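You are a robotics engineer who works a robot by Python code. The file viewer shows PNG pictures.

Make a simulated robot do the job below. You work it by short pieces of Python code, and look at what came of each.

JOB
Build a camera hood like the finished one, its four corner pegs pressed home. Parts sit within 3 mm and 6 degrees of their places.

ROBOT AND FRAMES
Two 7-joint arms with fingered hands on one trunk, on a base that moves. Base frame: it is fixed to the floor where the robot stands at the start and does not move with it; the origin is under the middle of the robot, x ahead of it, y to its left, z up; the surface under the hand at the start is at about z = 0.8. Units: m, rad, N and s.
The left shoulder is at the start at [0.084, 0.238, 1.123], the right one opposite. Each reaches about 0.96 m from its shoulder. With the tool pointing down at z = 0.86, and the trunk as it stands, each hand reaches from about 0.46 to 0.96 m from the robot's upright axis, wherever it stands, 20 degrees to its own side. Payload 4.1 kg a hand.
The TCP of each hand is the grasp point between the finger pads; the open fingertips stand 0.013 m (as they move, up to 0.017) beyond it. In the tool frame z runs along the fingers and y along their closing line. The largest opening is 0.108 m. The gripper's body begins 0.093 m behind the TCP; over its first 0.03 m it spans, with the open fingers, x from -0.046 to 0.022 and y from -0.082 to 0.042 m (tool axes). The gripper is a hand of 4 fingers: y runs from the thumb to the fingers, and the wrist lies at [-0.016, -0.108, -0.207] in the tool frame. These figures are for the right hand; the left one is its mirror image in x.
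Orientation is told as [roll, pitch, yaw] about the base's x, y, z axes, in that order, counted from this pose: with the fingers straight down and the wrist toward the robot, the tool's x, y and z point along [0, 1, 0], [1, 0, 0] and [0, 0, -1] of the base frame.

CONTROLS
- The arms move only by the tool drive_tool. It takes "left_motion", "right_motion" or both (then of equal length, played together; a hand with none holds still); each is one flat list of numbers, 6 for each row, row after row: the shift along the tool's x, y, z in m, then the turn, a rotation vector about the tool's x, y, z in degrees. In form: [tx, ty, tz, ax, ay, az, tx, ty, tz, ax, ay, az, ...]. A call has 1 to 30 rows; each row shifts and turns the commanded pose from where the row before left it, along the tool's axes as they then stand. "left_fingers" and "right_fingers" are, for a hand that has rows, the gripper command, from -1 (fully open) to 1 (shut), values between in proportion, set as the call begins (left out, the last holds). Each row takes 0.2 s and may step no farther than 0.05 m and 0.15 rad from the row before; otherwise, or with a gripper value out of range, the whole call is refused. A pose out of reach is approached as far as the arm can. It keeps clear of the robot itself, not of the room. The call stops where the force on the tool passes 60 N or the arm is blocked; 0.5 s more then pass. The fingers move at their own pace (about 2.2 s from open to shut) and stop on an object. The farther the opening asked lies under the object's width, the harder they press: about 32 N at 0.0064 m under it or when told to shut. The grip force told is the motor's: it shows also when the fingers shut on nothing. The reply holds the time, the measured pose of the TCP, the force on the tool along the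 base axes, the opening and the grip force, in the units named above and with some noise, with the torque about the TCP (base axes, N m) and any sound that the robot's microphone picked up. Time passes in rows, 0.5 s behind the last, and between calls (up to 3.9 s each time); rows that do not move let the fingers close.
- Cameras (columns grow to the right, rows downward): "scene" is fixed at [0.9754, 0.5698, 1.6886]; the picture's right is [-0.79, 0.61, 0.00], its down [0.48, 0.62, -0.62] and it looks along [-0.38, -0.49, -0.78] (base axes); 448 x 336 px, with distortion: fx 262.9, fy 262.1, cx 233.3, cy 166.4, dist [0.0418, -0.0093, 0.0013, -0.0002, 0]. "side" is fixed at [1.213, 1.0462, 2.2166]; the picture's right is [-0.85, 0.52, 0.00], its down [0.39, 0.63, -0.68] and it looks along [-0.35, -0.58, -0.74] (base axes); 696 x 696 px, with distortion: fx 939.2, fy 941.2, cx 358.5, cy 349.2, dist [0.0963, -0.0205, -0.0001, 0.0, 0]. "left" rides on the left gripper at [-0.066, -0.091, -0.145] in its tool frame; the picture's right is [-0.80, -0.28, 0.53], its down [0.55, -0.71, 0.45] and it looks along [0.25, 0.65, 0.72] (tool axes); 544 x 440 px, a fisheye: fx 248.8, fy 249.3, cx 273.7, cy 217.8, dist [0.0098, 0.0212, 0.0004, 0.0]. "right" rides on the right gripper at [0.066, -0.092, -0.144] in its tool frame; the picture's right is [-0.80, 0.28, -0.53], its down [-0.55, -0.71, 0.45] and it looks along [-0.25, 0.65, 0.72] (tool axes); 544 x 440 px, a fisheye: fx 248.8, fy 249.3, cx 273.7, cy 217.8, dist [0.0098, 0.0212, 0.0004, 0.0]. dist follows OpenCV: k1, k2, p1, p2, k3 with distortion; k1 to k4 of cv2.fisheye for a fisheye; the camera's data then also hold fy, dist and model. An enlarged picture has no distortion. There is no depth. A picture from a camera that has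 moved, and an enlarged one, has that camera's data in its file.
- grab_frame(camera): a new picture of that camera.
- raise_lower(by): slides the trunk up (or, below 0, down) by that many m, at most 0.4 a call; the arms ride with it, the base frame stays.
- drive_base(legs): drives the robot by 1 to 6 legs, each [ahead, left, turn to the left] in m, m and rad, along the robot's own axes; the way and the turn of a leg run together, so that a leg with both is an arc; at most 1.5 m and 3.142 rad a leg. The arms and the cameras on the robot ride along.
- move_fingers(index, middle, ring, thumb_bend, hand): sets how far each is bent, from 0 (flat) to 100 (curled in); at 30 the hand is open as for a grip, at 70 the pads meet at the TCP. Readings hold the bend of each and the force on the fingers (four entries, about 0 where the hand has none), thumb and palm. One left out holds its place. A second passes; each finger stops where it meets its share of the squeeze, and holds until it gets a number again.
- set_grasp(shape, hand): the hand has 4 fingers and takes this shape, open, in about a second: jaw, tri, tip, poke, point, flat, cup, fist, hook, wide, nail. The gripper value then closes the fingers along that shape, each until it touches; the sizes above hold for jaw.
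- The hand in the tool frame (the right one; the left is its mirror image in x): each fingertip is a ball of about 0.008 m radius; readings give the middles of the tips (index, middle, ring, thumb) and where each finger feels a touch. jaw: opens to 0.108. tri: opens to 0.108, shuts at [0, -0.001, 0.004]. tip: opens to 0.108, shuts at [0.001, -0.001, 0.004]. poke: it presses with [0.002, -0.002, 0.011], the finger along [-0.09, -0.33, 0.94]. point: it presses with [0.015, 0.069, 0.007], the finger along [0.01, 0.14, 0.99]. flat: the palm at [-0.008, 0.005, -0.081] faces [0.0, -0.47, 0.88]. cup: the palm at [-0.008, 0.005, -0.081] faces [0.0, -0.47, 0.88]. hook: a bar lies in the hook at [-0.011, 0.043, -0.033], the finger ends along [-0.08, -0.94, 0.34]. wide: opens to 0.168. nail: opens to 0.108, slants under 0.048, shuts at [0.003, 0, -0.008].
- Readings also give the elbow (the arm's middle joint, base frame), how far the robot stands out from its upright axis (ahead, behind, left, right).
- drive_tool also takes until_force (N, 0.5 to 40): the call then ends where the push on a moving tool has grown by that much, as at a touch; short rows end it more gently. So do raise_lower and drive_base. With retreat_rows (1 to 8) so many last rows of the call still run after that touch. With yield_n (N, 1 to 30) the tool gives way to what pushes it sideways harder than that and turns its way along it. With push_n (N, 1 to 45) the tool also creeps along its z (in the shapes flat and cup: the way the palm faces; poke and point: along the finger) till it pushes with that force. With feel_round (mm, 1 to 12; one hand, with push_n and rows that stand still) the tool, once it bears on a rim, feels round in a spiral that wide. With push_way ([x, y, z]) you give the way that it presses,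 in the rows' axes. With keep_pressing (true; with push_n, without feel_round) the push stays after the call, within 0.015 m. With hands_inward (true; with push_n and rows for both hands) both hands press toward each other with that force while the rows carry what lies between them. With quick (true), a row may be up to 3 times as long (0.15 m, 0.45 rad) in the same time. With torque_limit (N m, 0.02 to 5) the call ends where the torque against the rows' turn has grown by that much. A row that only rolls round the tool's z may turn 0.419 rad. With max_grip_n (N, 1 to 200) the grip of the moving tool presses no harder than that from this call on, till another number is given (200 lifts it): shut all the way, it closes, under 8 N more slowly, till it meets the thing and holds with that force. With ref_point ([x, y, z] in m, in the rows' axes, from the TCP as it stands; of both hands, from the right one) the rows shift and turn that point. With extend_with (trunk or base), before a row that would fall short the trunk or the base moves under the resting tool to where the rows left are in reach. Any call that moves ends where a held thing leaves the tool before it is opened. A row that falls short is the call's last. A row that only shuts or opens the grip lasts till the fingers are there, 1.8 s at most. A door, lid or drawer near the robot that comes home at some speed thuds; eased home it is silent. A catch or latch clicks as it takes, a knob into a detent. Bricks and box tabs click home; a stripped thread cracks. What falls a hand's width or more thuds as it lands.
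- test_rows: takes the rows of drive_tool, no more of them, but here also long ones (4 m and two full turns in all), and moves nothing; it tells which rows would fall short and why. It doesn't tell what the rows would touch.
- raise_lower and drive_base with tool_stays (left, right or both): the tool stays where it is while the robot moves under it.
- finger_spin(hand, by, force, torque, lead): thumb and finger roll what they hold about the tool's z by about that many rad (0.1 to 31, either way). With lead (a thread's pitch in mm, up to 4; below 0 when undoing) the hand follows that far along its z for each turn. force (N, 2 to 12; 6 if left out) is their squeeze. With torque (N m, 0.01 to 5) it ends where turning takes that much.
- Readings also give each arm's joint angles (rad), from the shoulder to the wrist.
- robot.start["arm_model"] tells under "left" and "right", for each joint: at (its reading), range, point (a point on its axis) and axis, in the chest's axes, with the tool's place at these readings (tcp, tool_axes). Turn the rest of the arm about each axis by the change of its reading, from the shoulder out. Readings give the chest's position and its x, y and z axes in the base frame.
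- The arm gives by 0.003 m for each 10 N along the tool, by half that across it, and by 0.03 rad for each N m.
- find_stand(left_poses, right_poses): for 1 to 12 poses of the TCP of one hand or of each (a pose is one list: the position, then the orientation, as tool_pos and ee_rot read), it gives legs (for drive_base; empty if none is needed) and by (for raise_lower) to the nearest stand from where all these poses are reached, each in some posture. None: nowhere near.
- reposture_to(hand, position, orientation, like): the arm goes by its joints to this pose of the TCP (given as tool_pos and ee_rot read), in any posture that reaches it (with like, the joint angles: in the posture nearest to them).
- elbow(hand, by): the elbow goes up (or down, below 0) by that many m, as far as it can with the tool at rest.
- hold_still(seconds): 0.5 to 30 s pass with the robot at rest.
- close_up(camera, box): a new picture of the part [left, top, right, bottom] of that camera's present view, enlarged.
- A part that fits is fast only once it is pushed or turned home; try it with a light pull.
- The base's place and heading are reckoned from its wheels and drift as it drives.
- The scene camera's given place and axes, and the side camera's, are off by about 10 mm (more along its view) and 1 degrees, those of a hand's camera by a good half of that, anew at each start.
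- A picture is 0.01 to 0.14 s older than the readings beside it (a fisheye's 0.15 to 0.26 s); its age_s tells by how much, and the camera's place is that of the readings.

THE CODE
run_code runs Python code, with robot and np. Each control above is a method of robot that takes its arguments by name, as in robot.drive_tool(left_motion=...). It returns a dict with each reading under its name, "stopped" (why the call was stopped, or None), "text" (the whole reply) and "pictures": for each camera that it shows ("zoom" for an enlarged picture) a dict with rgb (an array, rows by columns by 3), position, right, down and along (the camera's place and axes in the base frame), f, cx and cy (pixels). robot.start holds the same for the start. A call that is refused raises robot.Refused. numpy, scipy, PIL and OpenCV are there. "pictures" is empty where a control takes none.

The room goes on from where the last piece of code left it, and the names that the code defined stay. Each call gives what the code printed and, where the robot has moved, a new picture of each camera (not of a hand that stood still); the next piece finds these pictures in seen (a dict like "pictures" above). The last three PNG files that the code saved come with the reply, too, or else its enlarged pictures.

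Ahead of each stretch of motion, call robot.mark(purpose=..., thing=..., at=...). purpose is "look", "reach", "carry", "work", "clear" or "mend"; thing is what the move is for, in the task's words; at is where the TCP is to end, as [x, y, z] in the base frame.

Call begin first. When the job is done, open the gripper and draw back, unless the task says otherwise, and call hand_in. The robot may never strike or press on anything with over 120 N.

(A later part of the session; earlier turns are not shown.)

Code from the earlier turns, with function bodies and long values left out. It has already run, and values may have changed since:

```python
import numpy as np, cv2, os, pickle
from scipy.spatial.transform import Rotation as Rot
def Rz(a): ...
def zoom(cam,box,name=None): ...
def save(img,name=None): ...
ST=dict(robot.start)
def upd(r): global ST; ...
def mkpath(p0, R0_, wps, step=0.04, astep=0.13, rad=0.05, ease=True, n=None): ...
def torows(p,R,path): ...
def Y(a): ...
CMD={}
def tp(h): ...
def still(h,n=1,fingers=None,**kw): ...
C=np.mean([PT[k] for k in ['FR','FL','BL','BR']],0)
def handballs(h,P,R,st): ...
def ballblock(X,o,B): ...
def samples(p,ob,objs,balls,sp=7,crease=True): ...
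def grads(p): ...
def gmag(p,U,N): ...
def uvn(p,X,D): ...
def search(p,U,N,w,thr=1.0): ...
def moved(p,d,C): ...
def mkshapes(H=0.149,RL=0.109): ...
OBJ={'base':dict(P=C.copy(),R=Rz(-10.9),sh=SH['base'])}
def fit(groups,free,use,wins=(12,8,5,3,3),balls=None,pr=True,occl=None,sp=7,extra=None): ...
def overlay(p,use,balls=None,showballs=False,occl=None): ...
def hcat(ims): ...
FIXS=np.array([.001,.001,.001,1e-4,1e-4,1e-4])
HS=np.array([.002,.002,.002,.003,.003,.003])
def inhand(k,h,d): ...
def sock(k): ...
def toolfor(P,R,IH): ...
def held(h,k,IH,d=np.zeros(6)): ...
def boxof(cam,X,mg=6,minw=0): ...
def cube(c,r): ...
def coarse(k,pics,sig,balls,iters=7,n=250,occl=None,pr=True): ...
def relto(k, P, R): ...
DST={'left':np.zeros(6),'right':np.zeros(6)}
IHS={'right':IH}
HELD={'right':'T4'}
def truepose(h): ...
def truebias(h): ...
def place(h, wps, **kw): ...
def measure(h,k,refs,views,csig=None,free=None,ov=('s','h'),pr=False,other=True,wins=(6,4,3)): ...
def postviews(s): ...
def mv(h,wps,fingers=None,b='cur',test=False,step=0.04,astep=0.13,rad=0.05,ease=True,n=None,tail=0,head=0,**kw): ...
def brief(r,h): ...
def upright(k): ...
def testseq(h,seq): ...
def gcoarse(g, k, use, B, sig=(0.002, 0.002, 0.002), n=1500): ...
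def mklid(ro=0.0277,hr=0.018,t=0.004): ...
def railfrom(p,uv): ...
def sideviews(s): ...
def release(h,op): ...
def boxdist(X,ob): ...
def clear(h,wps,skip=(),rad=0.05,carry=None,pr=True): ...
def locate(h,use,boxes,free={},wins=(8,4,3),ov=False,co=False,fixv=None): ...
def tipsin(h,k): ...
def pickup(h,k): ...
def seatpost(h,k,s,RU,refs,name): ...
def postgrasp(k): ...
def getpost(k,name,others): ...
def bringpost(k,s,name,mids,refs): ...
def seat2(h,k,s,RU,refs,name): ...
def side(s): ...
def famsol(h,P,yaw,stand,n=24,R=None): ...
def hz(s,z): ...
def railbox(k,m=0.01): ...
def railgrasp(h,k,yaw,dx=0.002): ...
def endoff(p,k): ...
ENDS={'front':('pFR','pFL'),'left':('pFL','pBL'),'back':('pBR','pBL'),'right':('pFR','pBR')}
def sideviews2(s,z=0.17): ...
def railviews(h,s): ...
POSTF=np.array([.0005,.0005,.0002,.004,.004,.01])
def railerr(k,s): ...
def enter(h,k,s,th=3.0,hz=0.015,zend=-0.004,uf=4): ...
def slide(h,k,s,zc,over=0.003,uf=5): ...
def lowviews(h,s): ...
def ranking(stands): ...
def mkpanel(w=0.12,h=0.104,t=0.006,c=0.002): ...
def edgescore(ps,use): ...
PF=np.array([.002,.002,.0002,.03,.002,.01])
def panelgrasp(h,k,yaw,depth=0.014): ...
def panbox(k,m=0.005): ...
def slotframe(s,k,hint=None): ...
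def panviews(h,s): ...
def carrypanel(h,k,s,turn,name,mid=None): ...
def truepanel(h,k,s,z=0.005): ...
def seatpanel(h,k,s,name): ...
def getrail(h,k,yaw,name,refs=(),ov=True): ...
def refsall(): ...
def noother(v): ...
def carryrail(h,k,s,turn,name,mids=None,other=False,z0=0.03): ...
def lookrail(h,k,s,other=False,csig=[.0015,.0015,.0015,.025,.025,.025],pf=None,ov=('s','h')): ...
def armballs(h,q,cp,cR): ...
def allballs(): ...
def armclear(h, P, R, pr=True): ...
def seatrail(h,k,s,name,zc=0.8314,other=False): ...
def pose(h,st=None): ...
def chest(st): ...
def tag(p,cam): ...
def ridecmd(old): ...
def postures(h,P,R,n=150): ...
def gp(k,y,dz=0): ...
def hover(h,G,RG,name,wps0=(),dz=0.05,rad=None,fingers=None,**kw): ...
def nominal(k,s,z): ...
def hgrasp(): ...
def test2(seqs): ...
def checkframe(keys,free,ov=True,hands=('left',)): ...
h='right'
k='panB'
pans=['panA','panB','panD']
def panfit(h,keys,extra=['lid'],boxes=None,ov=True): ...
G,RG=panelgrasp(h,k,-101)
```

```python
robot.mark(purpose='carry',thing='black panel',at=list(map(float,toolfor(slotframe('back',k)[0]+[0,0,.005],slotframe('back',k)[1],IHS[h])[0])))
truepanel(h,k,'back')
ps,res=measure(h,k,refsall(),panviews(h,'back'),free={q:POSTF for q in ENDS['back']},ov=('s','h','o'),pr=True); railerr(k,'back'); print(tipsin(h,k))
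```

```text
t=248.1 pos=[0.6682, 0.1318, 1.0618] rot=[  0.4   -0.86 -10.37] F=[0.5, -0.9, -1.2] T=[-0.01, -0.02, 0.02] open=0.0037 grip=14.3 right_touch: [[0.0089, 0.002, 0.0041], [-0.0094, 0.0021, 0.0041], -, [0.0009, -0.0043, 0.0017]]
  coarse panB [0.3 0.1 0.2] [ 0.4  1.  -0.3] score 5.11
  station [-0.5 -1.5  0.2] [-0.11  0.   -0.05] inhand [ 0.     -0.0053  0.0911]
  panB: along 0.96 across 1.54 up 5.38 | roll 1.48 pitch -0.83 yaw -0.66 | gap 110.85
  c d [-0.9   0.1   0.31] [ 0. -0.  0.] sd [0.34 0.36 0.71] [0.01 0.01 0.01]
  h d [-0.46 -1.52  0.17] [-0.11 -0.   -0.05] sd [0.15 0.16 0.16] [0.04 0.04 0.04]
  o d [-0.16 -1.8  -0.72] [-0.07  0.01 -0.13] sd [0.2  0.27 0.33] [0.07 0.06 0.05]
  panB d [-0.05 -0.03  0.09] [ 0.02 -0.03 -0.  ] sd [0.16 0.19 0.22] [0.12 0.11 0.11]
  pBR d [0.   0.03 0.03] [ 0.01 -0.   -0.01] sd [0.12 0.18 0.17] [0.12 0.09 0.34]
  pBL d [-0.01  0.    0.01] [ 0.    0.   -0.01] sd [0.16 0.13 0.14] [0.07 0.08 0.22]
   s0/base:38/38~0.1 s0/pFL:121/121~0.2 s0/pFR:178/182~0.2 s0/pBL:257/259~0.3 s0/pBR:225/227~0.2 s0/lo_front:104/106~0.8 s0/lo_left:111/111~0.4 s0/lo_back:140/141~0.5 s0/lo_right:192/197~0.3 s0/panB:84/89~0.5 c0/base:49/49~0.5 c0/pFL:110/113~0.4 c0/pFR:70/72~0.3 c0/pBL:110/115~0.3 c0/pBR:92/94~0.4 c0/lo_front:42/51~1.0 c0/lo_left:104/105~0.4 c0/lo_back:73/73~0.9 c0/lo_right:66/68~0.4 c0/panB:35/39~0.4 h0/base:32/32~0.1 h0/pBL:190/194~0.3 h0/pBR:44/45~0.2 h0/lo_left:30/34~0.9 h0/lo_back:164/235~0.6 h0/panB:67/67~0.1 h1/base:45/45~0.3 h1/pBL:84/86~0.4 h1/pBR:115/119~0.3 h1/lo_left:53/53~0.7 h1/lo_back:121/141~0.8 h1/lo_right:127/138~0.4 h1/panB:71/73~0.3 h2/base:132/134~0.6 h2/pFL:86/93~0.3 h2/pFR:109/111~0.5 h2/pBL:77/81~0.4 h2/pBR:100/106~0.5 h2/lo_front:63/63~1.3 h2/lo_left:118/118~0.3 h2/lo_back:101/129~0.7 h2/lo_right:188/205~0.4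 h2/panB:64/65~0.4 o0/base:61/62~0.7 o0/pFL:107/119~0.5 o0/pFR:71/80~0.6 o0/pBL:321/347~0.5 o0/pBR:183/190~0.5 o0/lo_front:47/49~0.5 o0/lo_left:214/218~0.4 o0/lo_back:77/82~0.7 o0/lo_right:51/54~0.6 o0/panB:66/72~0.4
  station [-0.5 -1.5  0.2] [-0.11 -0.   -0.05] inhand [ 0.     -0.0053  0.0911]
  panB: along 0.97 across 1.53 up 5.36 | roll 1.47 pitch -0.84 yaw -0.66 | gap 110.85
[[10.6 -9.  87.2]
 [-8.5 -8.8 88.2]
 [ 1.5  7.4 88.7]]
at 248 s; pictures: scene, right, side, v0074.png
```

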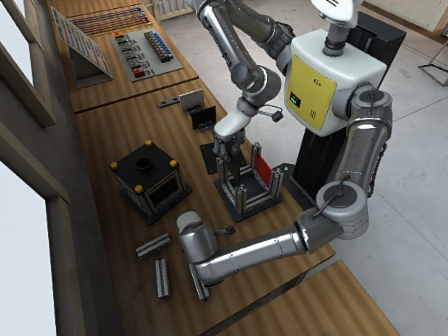

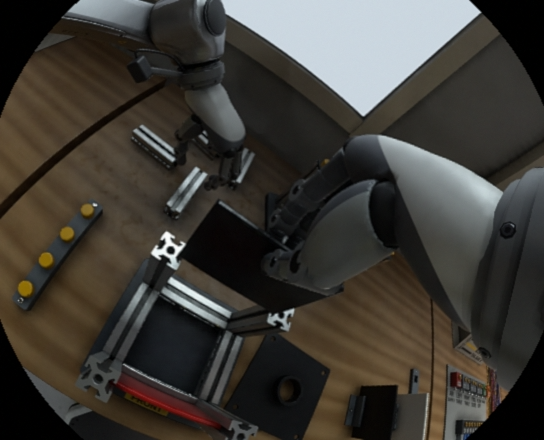

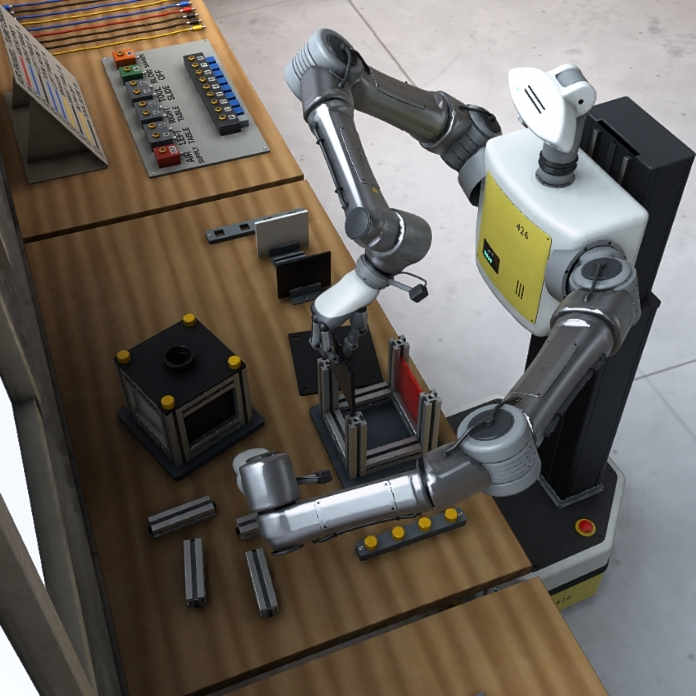

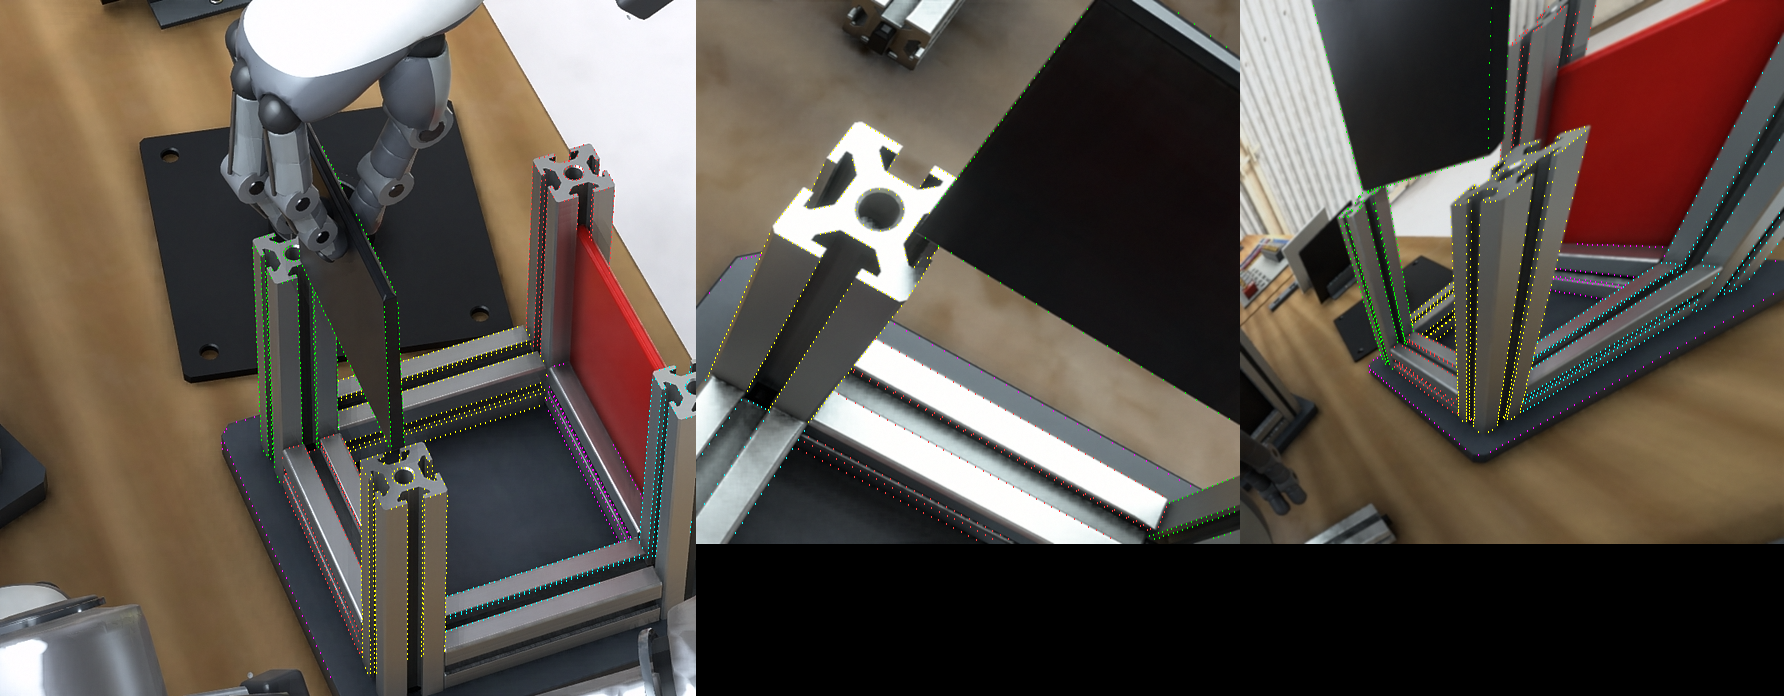

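```python
ok=seatpanel(h,k,'back','black panel'); print(ok); print(tipsin(h,k))
```

```text
t=250.2 pos=[0.6671, 0.1322, 1.0414] rot=[-0.46 -2.35 -9.51] F=[0.2, -0.1, -1.7] T=[0.01, 0.02, -0.02] open=0.0029 grip=14.5 right_touch: [[0.0105, 0.002, 0.0036], [-0.0089, 0.0016, 0.0047], -, [0.0002, -0.0034, 0.0022]]
  clearance pBR:21(@11/65) pBL:32(@11/32) lo_back:67(@11/24) pFR:72(@11/17)
t=256.1 pos=[0.6681, 0.1325, 0.9312] rot=[-0.46 -2.35 -9.51] F=[-0.8, 0.3, 0.3] T=[-0.01, -0.01, 0.0] open=0.0029 grip=13.7 right_touch: [[0.0102, 0.0019, 0.0042], [-0.0092, 0.0023, 0.004], -, [0.0003, -0.0035, 0.0037]] stopped in row 26 (right hand): the force on the tool changed by as much as was asked; the commanded pose now lies on the row's line, as far along as 
  coarse panB [-0.2 -2.9 -0.1] [ 0.6 -0.3  0. ] score 5.40
  station [ 0.5 -0.7 -0.5] [-0.14  0.07 -0.1 ] inhand [-0.0022 -0.0049  0.0918]
  panB: along -1.19 across -1.16 up -126.64 | roll 0.03 pitch -0.50 yaw -0.09 | gap 110.72
True
[[14.4 -9.2 88.1]
 [-5.5 -8.5 88.8]
 [ 4.6  7.  87.7]]
at 256 s; pictures: scene, right, side, v0075.png
```

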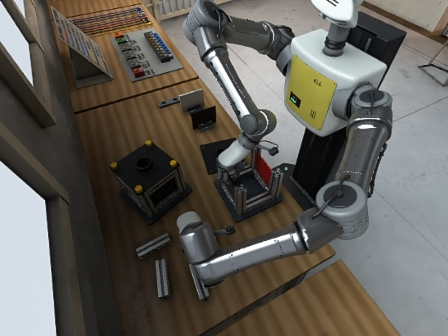

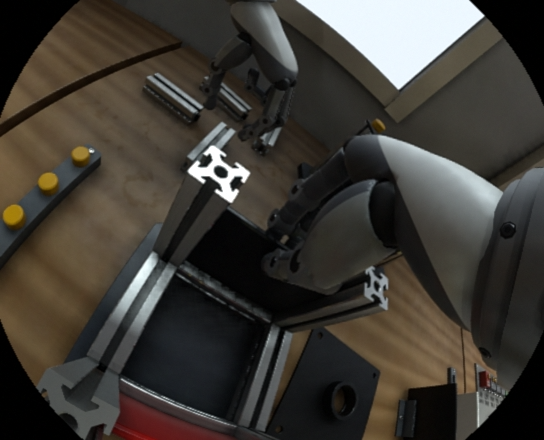

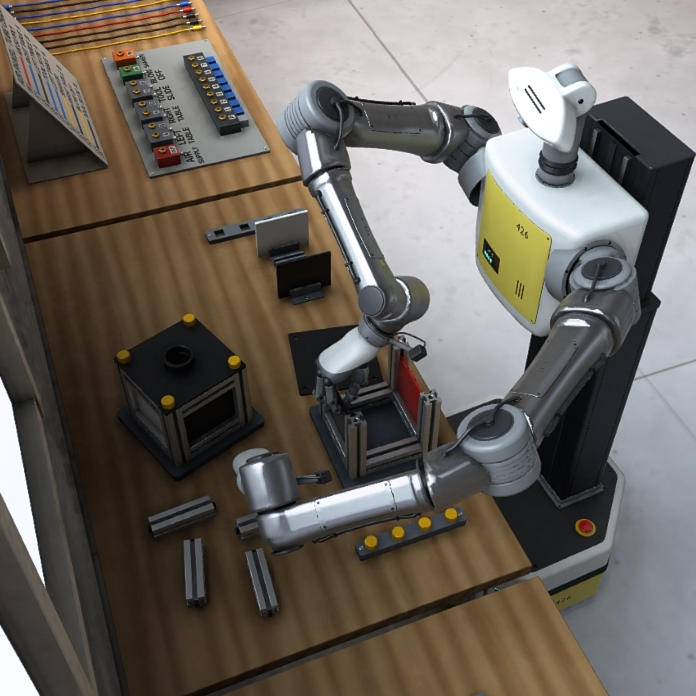

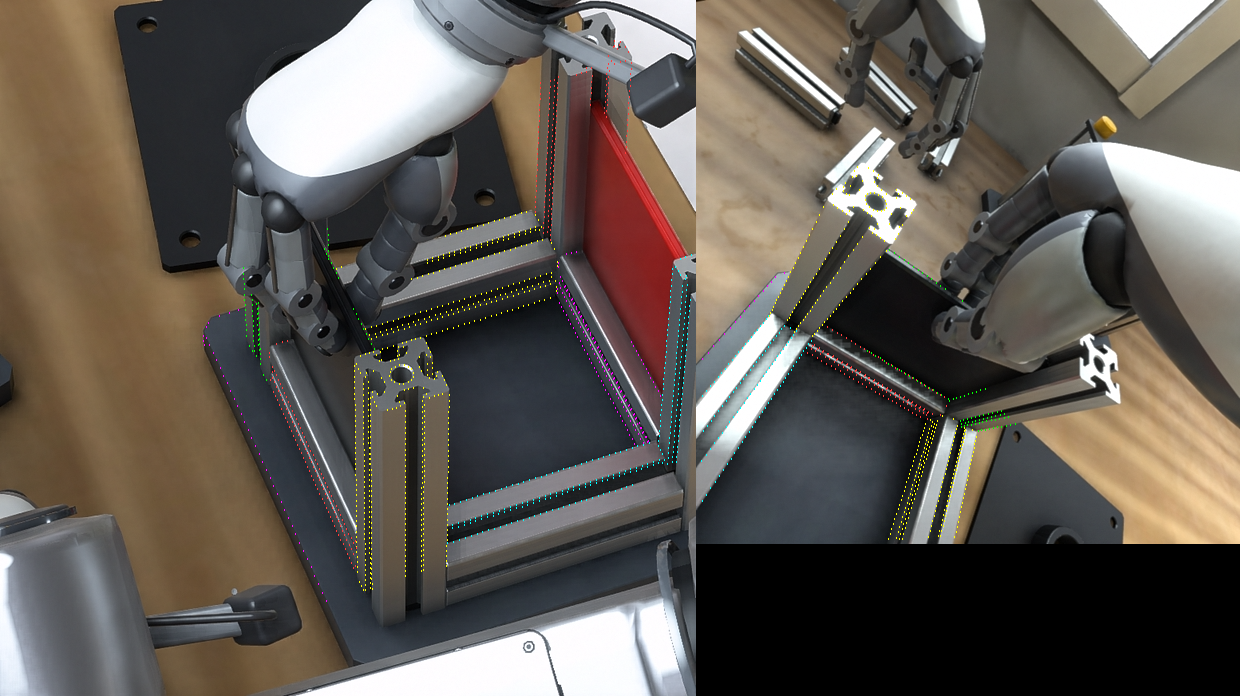

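```python
robot.mark(purpose='clear',thing='black panel',at=list(map(float,truepose(h)[0]+[0,0,0.07])))
assert release(h,0.024)
HELD.pop(h); OBJ['pn_back']=OBJ.pop(k); pans=['panA','panD']
k='panD'; G,RG=panelgrasp(h,k,-101); P,R=truepose(h)
wps0=[(P+[0,0,0.085],R),(np.array([0.58,-0.12,1.03]),Y(-55))]
hover(h,G,RG,'white panel',wps0,dz=0.04,rad=[0.03,0.1,0.04,0.025][:3])
DST[h]=np.array([-.002,0,0,0,0,0])
ps=panfit(h,pans)
```

```text
t=257.8 pos=[0.668, 0.1326, 0.9312] rot=[-0.46 -2.35 -9.51] F=[0.2, -0.2, 0.4] T=[0.01, -0.03, 0.09] open=0.0233 grip=0.0 right_mean force: [0.0, -0.02, 0.12]
  released True [0.1, 0.0, 0.0, 0.0, 0.0, 0.0]
  clearance pn_back:7(@0/0) panD:22(@68/42) pBR:28(@0/65) pBL:33(@0/29)
19 rows: every row is in reach
  arm clearance [('panD', 120), ('panA', 121)] q [ 2.02  1.57 -2.29  2.18 -1.82  1.55 -0.6 ]
t=262.6 pos=[0.4869, -0.4121, 0.9351] rot=[   0.29    0.46 -100.73] F=[-1.2, 0.6, -0.1] T=[0.03, 0.0, 0.0] open=0.0234 grip=0.1
Traceback (most recent call last):
  File "code99", line 8, in <module>
    ps=panfit(h,pans)
  File "code94", line 4, in panfit
    g={'h':([zoom(h,boxof(h,panbox(q))) for q in keys]+[zoom(h,boxof(h,cube(OBJ[q]['P'],[.1,.1,0.01]))) for q in extra],tp(h)[0],HS,DST[h]),
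                                                        ~~~~^^^^^^^^^^^^^^^^^^^^^^^^^^^^^^^^^^^^^^^^^^^
  File "code5", line 60, in zoom
    r=robot.close_up(camera=cam,box=[float(b) for b in box]); p=tag(r['pictures']['zoom'],cam)
Refused: 443.71630829991005 is not a number from 0 to 440
at 263 s; pictures: scene, right, side, 1444_zoom.png, 1446_zoom.png
```

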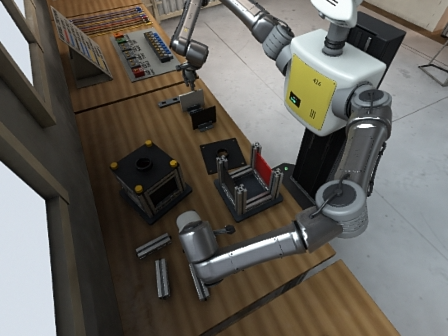

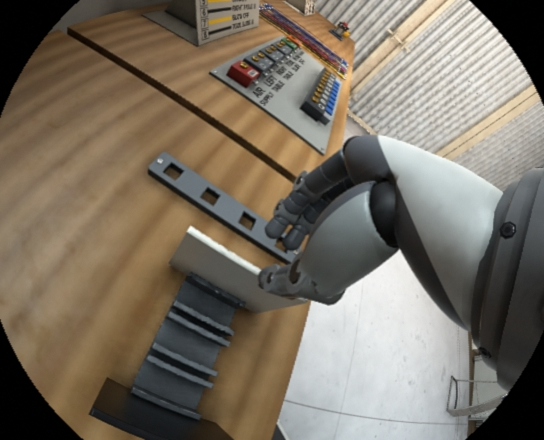

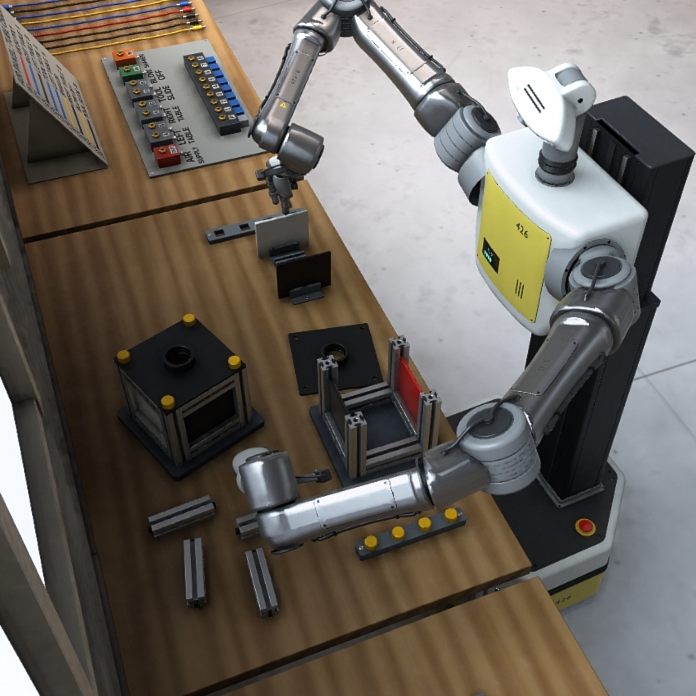

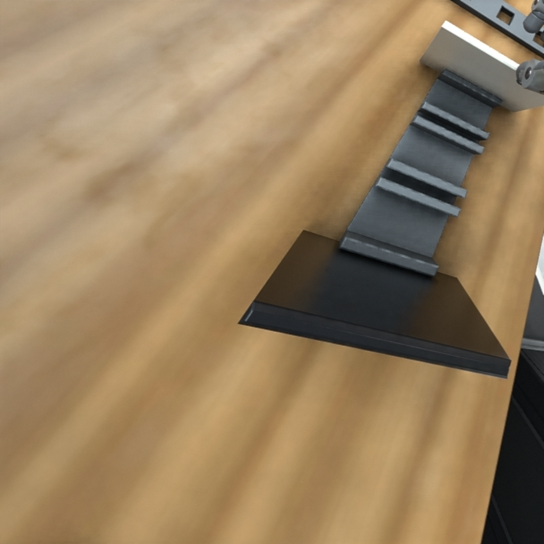

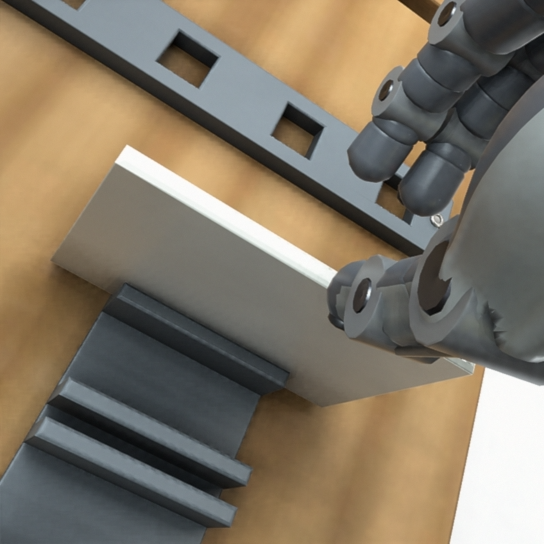

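```python
ps=panfit(h,pans,extra=[])
G,RG=panelgrasp(h,k,-101); print(G,np.round((G-truepose(h)[0])*1000,1))
```

```text
coarse panA [ 1.   1.8 -0.3] [-0.6  0.2  0.1] score 4.41
  coarse panD [ 1.8  4.5 -0.1] [-2.4  0.1  0.4] score 4.31
  h d [-1.77  0.74  0.27] [0.03 0.01 0.01] sd [0.29 0.28 0.5 ] [0.14 0.14 0.1 ]
  c d [-0.06  0.07 -0.02] [-0. -0. -0.] sd [0.27 0.28 0.29] [0. 0. 0.]
  panA d [0.03 0.11 0.04] [-0.3   0.06  0.04] sd [0.18 0.23 0.19] [0.14 0.1  0.13]
  panD d [ 0.19  0.48 -0.06] [0.37 0.05 0.01] sd [0.18 0.29 0.19] [0.16 0.1  0.18]
   h0/panA:71/86~0.1 h0/panD:33/34~0.3 h1/panD:91/92~0.1 s0/panA:132/158~0.4 s0/panD:140/161~0.3 c0/panA:55/56~1.1 c0/panD:48/56~1.1
panA [ 0.5181 -0.2702  0.8053] [ -4.8  -0.2 -10.5]
panD [ 0.4926 -0.4084  0.8051] [ -2.   -0.2 -10.3]
[ 0.4936 -0.4065  0.8976] [  6.7   4.1 -37.8]
at 263 s; pictures: v0076.png
```

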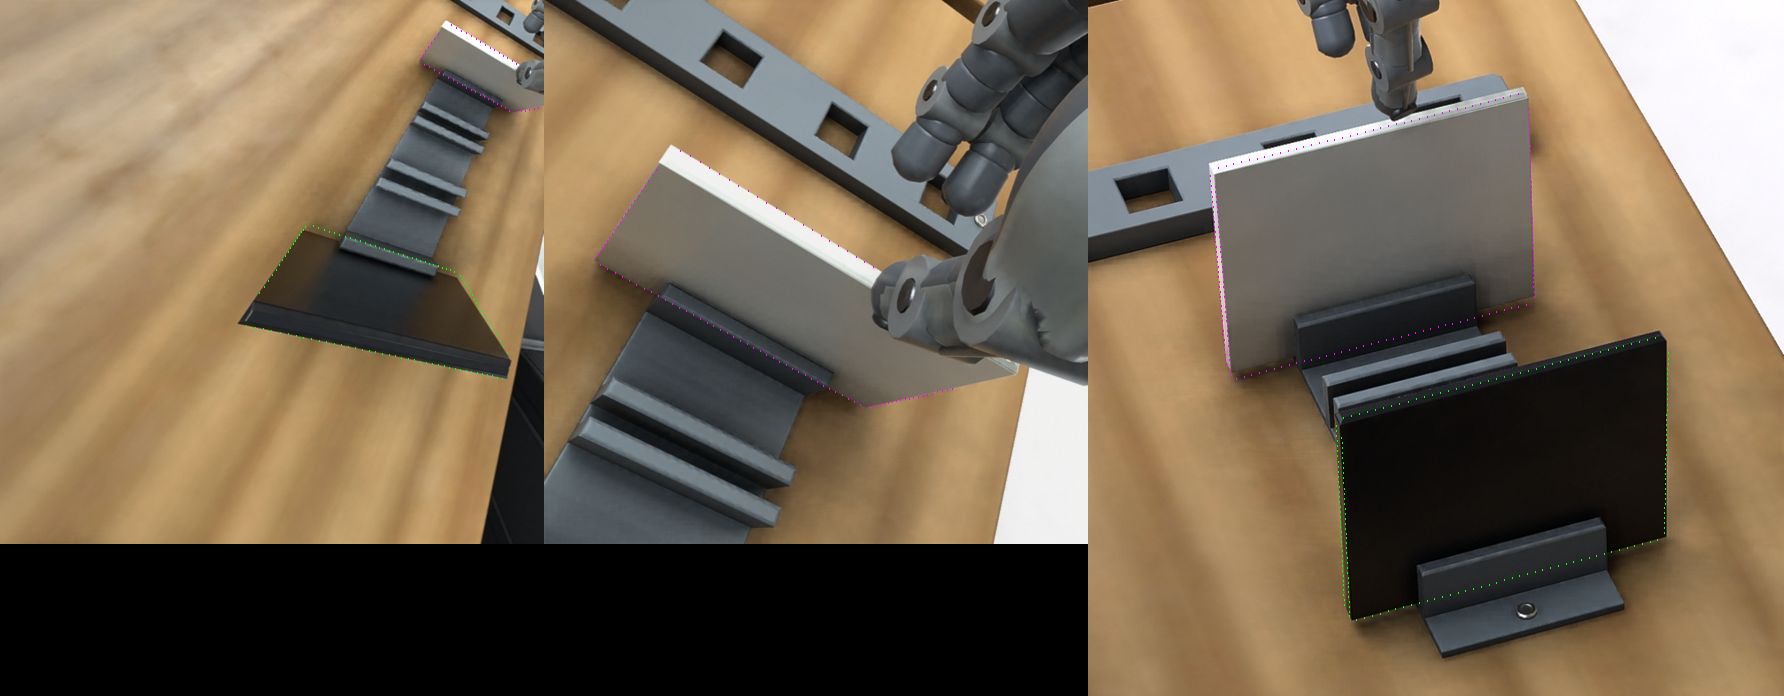

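```python
robot.mark(purpose='reach',thing='white panel',at=list(map(float,G)))
mv(h,[(G+[0,0,.026],RG),(G,RG)],step=.016,rad=.006)
still(h,4,fingers=1,max_grip_n=14)
ps,res=locate(h,['panA','panD'],[panbox(k),panbox('panA')],free={k:PF*np.array([1,1,1,1.5,2,2])},fixv=np.vstack([panbox(q) for q in pans]),ov=True)
print(tipsin(h,k),ST[h+'_finger forces'],ST[h+'_opening'])
```

```text
t=263.9 pos=[0.494, -0.4076, 0.8975] rot=[  -0.29    0.   -100.27] F=[-0.5, 0.4, 0.2] T=[0.02, 0.02, 0.0] open=0.0234 grip=0.1
t=266.2 pos=[0.4939, -0.4079, 0.8978] rot=[  -0.17    0.   -100.27] F=[-0.9, -2.4, 0.0] T=[-0.05, 0.01, -0.01] open=0.001 grip=13.8 right_mean force: [-0.25, -0.75, 0.27] right_touch: [[0.0093, 0.0027, 0.0048], [-0.0101, 0.0008, 0.0041], -, [0.0015, -0.0042, 0.003]]
  h d [-2.83  0.22  2.32] [ 0.16 -0.08 -0.08] sd [0.22 0.15 0.32] [0.15 0.14 0.08]
  c d [-0.06  0.14 -0.11] [ 0. -0. -0.] sd [0.26 0.27 0.28] [0. 0. 0.]
  panD d [-0.9  -1.55  0.07] [-0.51  0.1  -0.33] sd [0.16 0.28 0.19] [0.19 0.14 0.2 ]
   h0/panD:53/80~0.3 h1/panA:84/97~0.3 h1/panD:28/29~0.3 s0/panA:133/158~0.4 s0/panD:120/144~0.3 c0/panA:53/56~0.8 c0/panD:41/50~0.5
[[10.4 -7.3 90.2]
 [-8.9 -6.8 90.9]
 [ 2.4 10.  93.1]] [7.8, 5.9, 0.0, 0.0, 12.2, 0.0] 0.001
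at 266 s; pictures: scene, right, side, v0077.png
```

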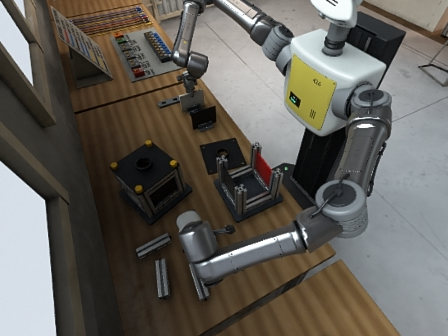

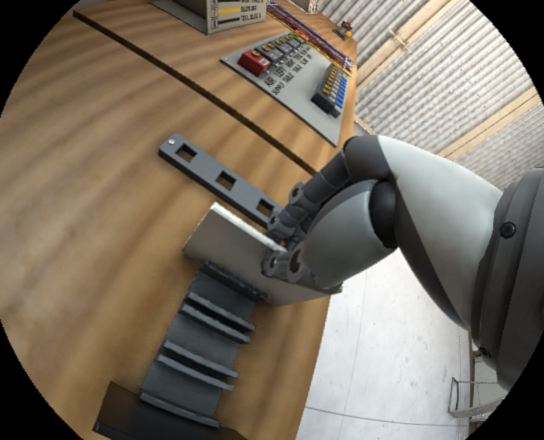

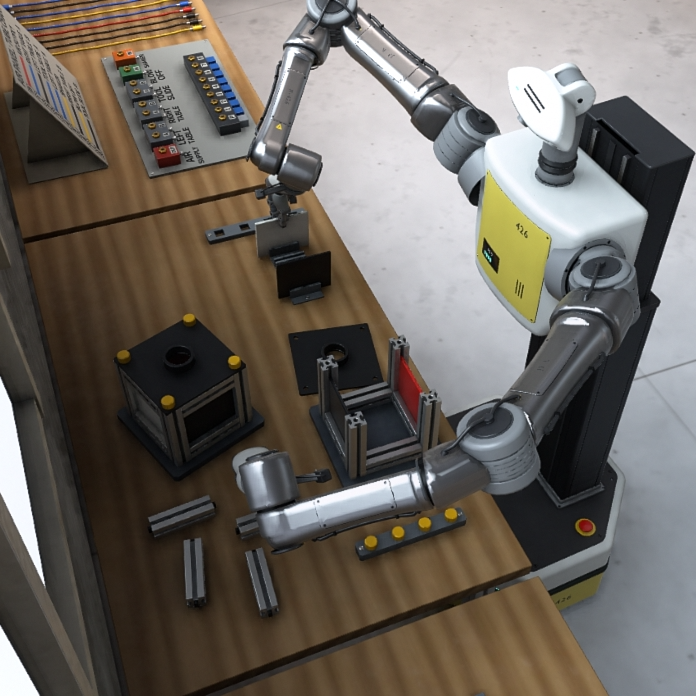

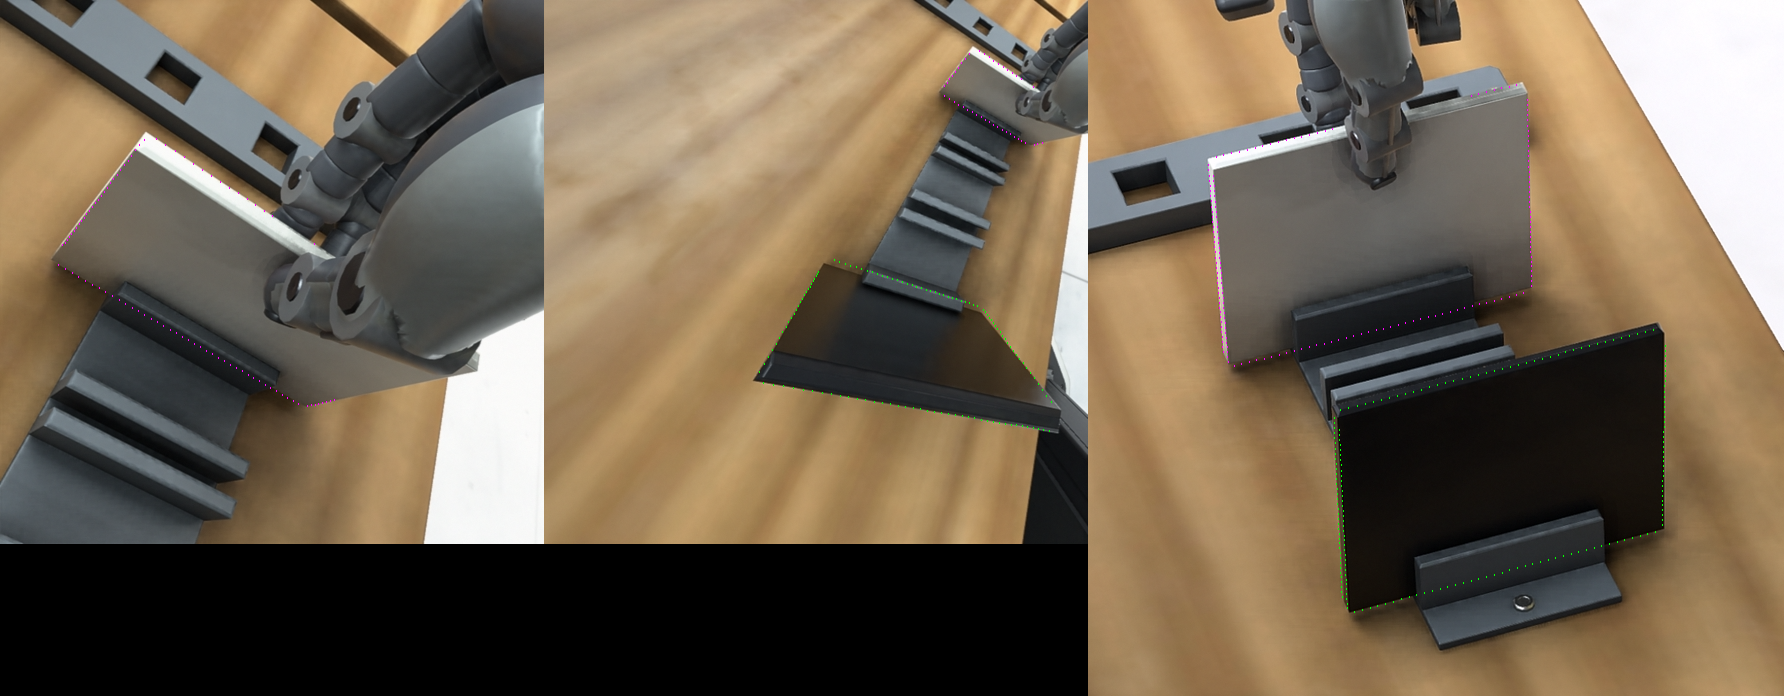

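```python
prev=IHS[h]
OBJ[k]['piv']=np.array([0,0,0.088]); pickup(h,k)
def rollprior(IH,yb=-0.005):
    # turn the panel about its gripped edge so that its lower edge stands at tool y=yb, gripped line at y=-0.0005
    p,R=IH; ex=np.array([np.sign(R[0,0]),0,0.]); ez=np.array([0,-0.0005-yb,-0.088]); ez/=np.linalg.norm(ez); Rn=np.c_[ex,np.cross(ez,ex),ez]
    return (np.array([p[0],yb,min(p[2],0.093)]),Rn)
print(IHS[h],prev); IHS[h]=rollprior(IHS[h]); print(IHS[h])
carrypanel(h,k,'right',0,'white panel')
```

```text
(array([-0.0007,  0.0038,  0.0949]), array([[ 1.    ,  0.0048, -0.0033],
       [ 0.0046, -0.9989, -0.0462],
       [-0.0035,  0.0462, -0.9989]])) (array([-0.0022, -0.0049,  0.0918]), array([[ 0.9996,  0.0192, -0.0194],
       [ 0.02  , -0.9989,  0.0414],
       [-0.0186, -0.0418, -0.999 ]]))
(array([-0.0007, -0.005 ,  0.093 ]), array([[ 1.    ,  0.    ,  0.    ],
       [ 0.    , -0.9987,  0.0511],
       [ 0.    , -0.0511, -0.9987]]))
  clearance pBR:12(@63/91) pFR:12(@63/187) table:15(@0/91) pn_front:35(@63/187)
18 rows: every row is in reach
t=267.1 pos=[0.4937, -0.4066, 0.9222] rot=[  -0.17    0.06 -100.27] F=[-0.3, -0.3, -0.5] T=[-0.01, -0.01, 0.02] open=0.0002 grip=14.2 right_touch: [[0.0091, 0.002, 0.0053], [-0.0098, 0.0018, 0.0032], -, [0.0015, -0.0045, 0.0035]]
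t=271.8 pos=[0.5905, 0.072, 1.0711] rot=[  -0.4    -3.21 -100.38] F=[0.1, 0.3, -1.2] T=[0.01, 0.0, 0.01] open=0.0004 grip=14.5 right_touch: [[0.0098, 0.0007, 0.0055], [-0.0086, 0.0021, 0.0032], -, [0.001, -0.0039, 0.0027]]
  coarse panD [1.1 2.2 1. ] [-0.3  0.3  0.2] score 5.53
  station [-1.6 -1.3 -0.9] [ 0.15  0.   -0.14] inhand [-0.0001 -0.0068  0.0916]
  panD: along 5.73 across -0.62 up 12.94 | roll -0.60 pitch 0.72 yaw 0.32 | gap 110.92
[[ 9.  -9.9 87.8]
 [-9.8 -9.9 87.6]
 [ 1.1  7.6 89. ]]
at 272 s; pictures: scene, right, side, v0078.png
```

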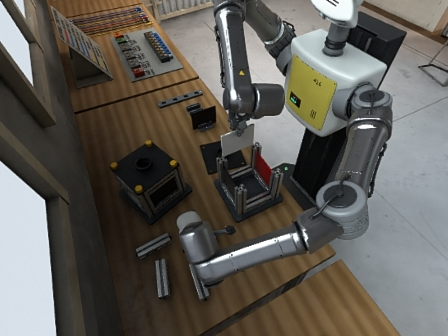

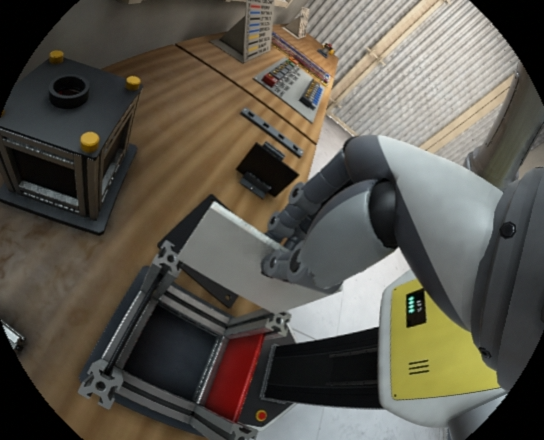

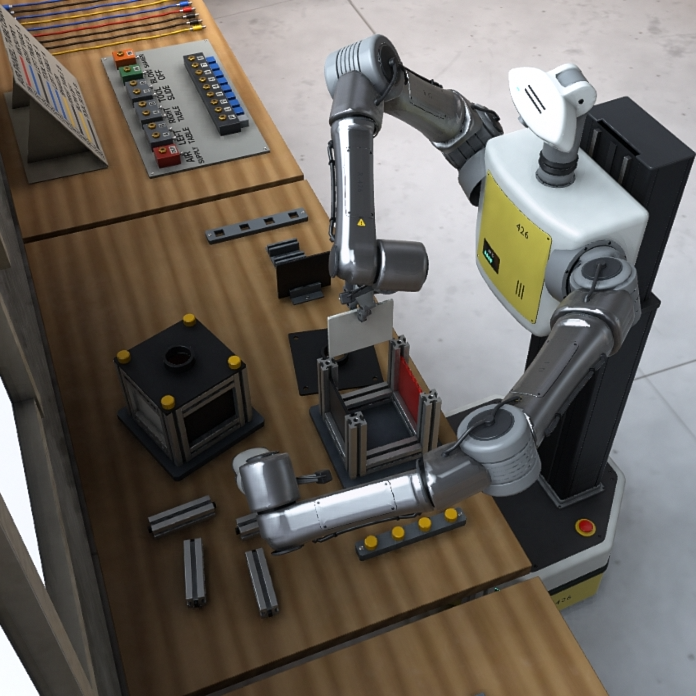

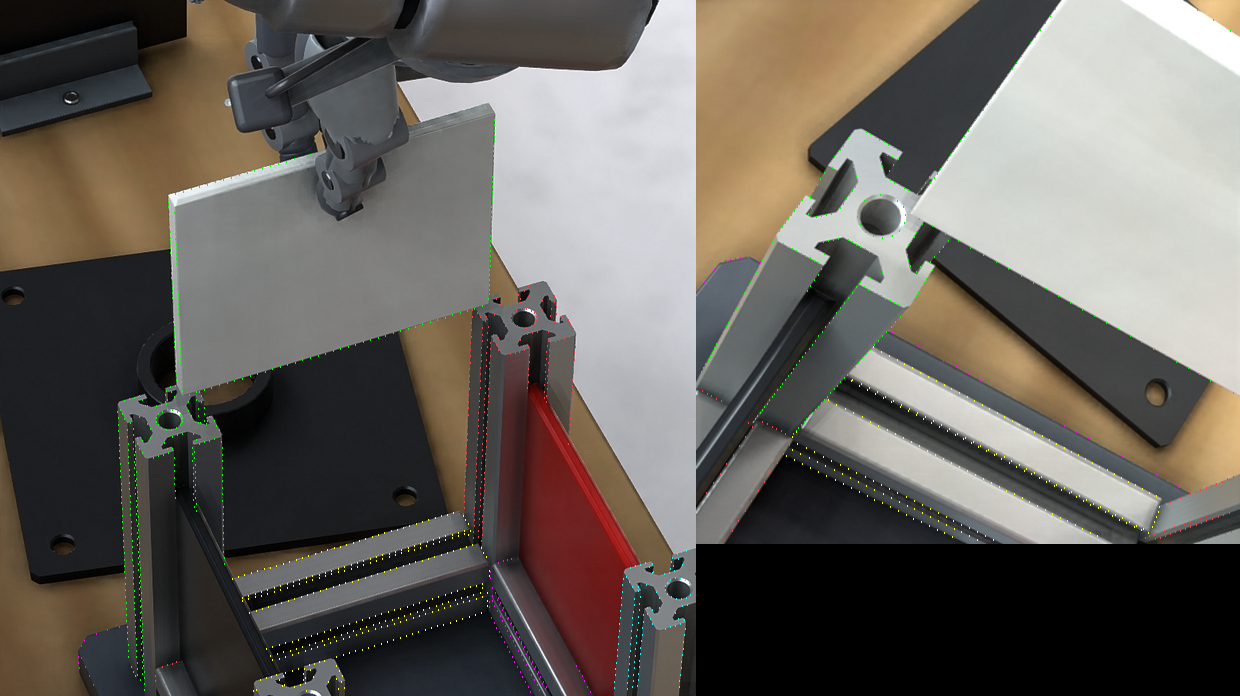

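```python
robot.mark(purpose='carry',thing='white panel',at=list(map(float,toolfor(slotframe('right',k)[0]+[0,0,.005],slotframe('right',k)[1],IHS[h])[0])))
e,a=truepanel(h,k,'right')
assert np.abs(e[:2]).max()<2.5 and np.abs(a).max()<2
ok=seatpanel(h,k,'right','white panel'); print(ok); print(tipsin(h,k))
```

```text
t=272.9 pos=[0.5826, 0.0728, 1.0618] rot=[   0.69   -2.69 -101.01] F=[0.7, 0.2, -0.1] T=[-0.01, 0.04, 0.01] open=0.0004 grip=13.6 right_touch: [[0.0091, 0.0008, 0.0055], [-0.0087, 0.0013, 0.0037], -, [0.0012, -0.0041, 0.0026]]
  coarse panD [-0.2 -0.1 -0.2] [0.  0.1 0.1] score 5.85
  station [-0.6 -1.   0.1] [ 0.04 -0.05 -0.08] inhand [-0.0002 -0.0069  0.0918]
  panD: along 0.15 across -0.30 up 4.45 | roll -0.11 pitch -0.19 yaw -0.25 | gap 110.80
t=274.8 pos=[0.5832, 0.0735, 1.0424] rot=[   0.57   -2.69 -101.01] F=[-0.1, -0.3, -0.5] T=[-0.04, 0.0, 0.02] open=0.0004 grip=14.4 right_touch: [[0.0088, 0.0013, 0.0051], [-0.0096, 0.0016, 0.0035], -, [0.0011, -0.0036, 0.0029]]
  clearance pFR:19(@11/65) pBR:34(@9/29) pn_front:49(@11/64) pn_back:53(@11/29)
t=280.8 pos=[0.5838, 0.0722, 0.9324] rot=[   0.     -2.41 -100.32] F=[0.6, -0.1, 0.1] T=[0.0, 0.0, -0.01] open=0.001 grip=14.2 right_touch: [[0.0086, 0.0006, 0.0034], [-0.0091, 0.0009, 0.0041], -, [0.0014, -0.0049, 0.0031]] stopped in row 26 (right hand): the force on the tool changed by as much as was asked; the commanded pose now lies on the row's line, as far along as 
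  coarse panD [ 0.  -0.4 -1.2] [-0.2 -1.1 -0.2] score 5.78
  station [-1.2 -1.4 -1. ] [-0.07 -0.   -0.25] inhand [ 0.0008 -0.0053  0.0938]
  panD: along 1.24 across -2.06 up -127.92 | roll 0.01 pitch -0.29 yaw -0.62 | gap 111.13
False
[[ 8.5 -6.9 88.7]
 [-9.8 -8.  89.8]
 [ 1.   9.6 91. ]]
at 281 s; pictures: scene, right, side, v0079.png
```

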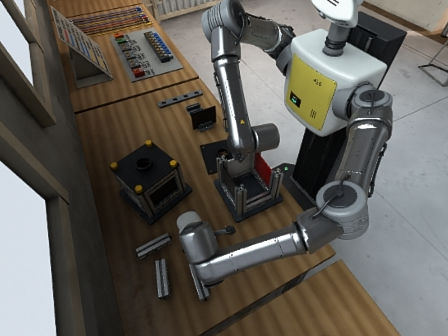

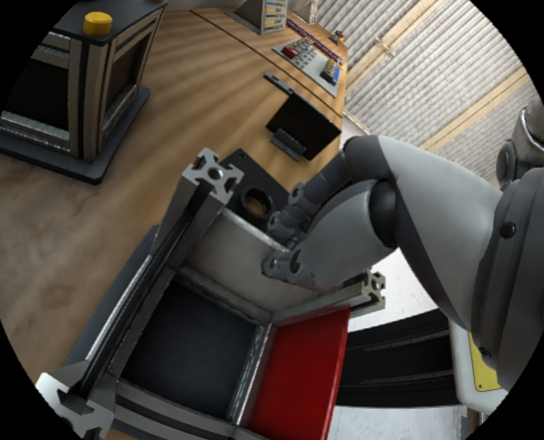

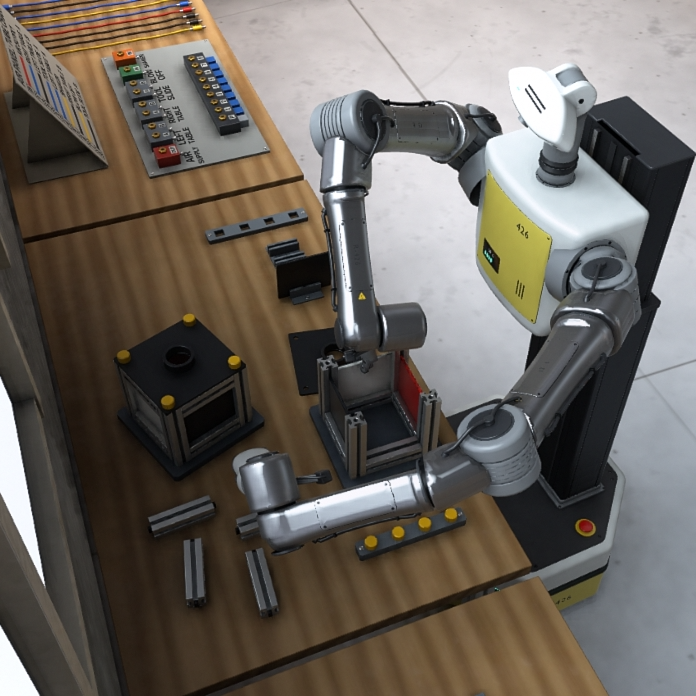

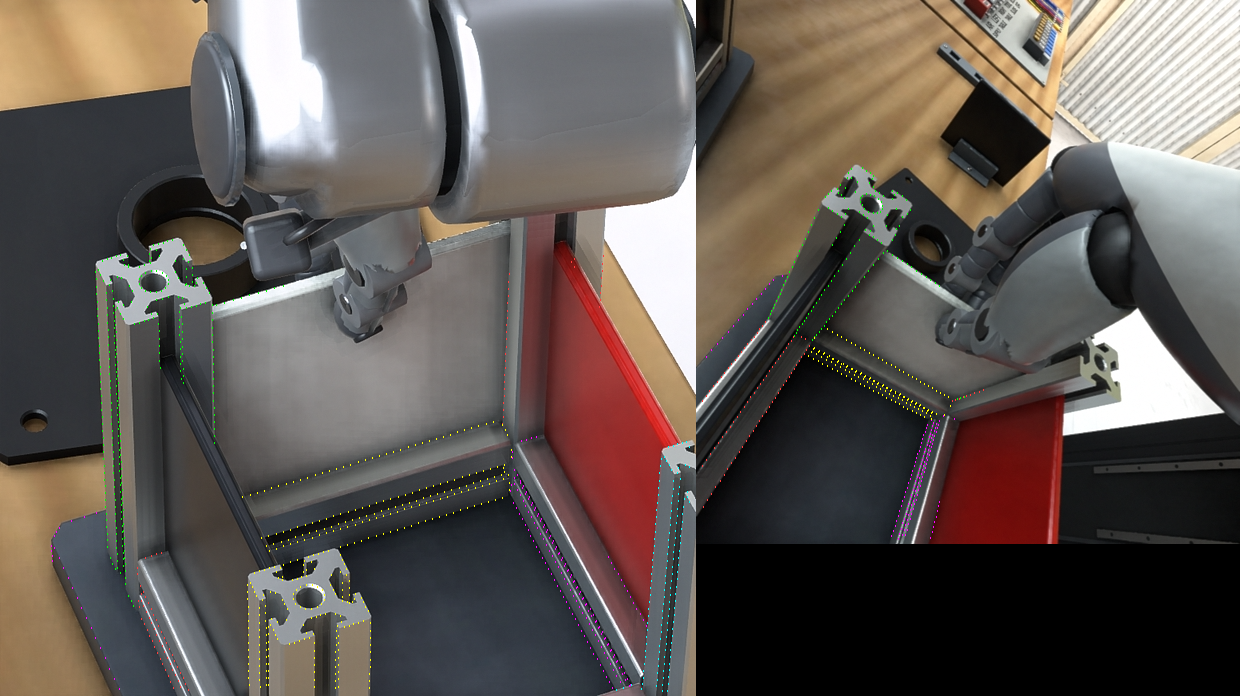

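```python
robot.mark(purpose='clear',thing='white panel',at=[0.55,-0.55,1.0])
assert release(h,0.024)
HELD.pop(h); OBJ['pn_right']=OBJ.pop(k); pans=['panA']
def mv2(W,fingers={},test=False,heads={},rads={},**kw):
    paths={};rows={}
    for h,wps in W.items():
        b=truebias(h); w=[(np.array(p,float)-b[0],b[1].T@R) for p,R in wps]; p,R=CMD[h]
        paths[h]=mkpath(p,R,w,0.04,0.13,rads.get(h,0.05),True,None); rows[h]=[0.]*6*heads.get(h,0)+torows(p,R,paths[h])
    n=max(len(r) for r in rows.values()); a={h+'_motion':r+[0.]*(n-len(r)) for h,r in rows.items()}
    if test:
        t=[l for l in robot.test_rows(**a)['text'].split('\n') if 'fingertips' not in l]; print(n//6,t); return t
    for h,f in fingers.items(): a[h+'_fingers']=float(f)
    r=upd(robot.drive_tool(**a,**kw))
    for h in W: brief(r,h); CMD[h]=pose(h) if r['stopped'] else paths[h][-1]
    return r
PR,RR=truepose('right'); PL,RL=truepose('left')
G,RG=panelgrasp('left','panA',-101)
Wr=[(PR+[0,0,0.085],RR),(np.array([0.57,-0.15,1.04]),Y(-85)),(np.array([0.55,-0.55,1.0]),Y(-60))]
Wl=[(PL+[-0.02,0,0.15],RL),(np.array([0.66,0.02,1.04]),RG),(G+[0,0,0.10],RG),(G+[0,0,0.04],RG)]
clear('right',Wr,rad=[0.03,0.08]); clear('left',Wl,rad=[0.06,0.08,0.04]); armclear('left',G,RG)
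mv2({'right':Wr,'left':Wl},test=True,heads={'left':2},rads={'right':[0.03,0.08],'left':[0.06,0.08,0.04]})
```

```text
t=282.4 pos=[0.5843, 0.0727, 0.9314] rot=[   0.     -2.41 -100.32] F=[-0.4, 0.6, -0.8] T=[-0.01, 0.01, -0.02] open=0.0227 grip=0.2 right_mean force: [0.05, 0.23, 0.14]
  released True [0.1, 0.0, 0.0, 0.0, 0.0, 0.0]
  clearance pn_right:7(@0/42) pFR:26(@0/65) pBR:36(@1/29) pn_front:51(@0/5)
  clearance panA:28(@75/0) rb:47(@0/24) pBR:58(@39/0) re:58(@0/0)
  arm clearance [('panA', 120), ('model', 158)] q [ 1.96  0.14 -1.83  1.42 -0.83  0.41  2.76]
23 ['every row is in reach']
at 282 s; pictures: scene, right, side
```

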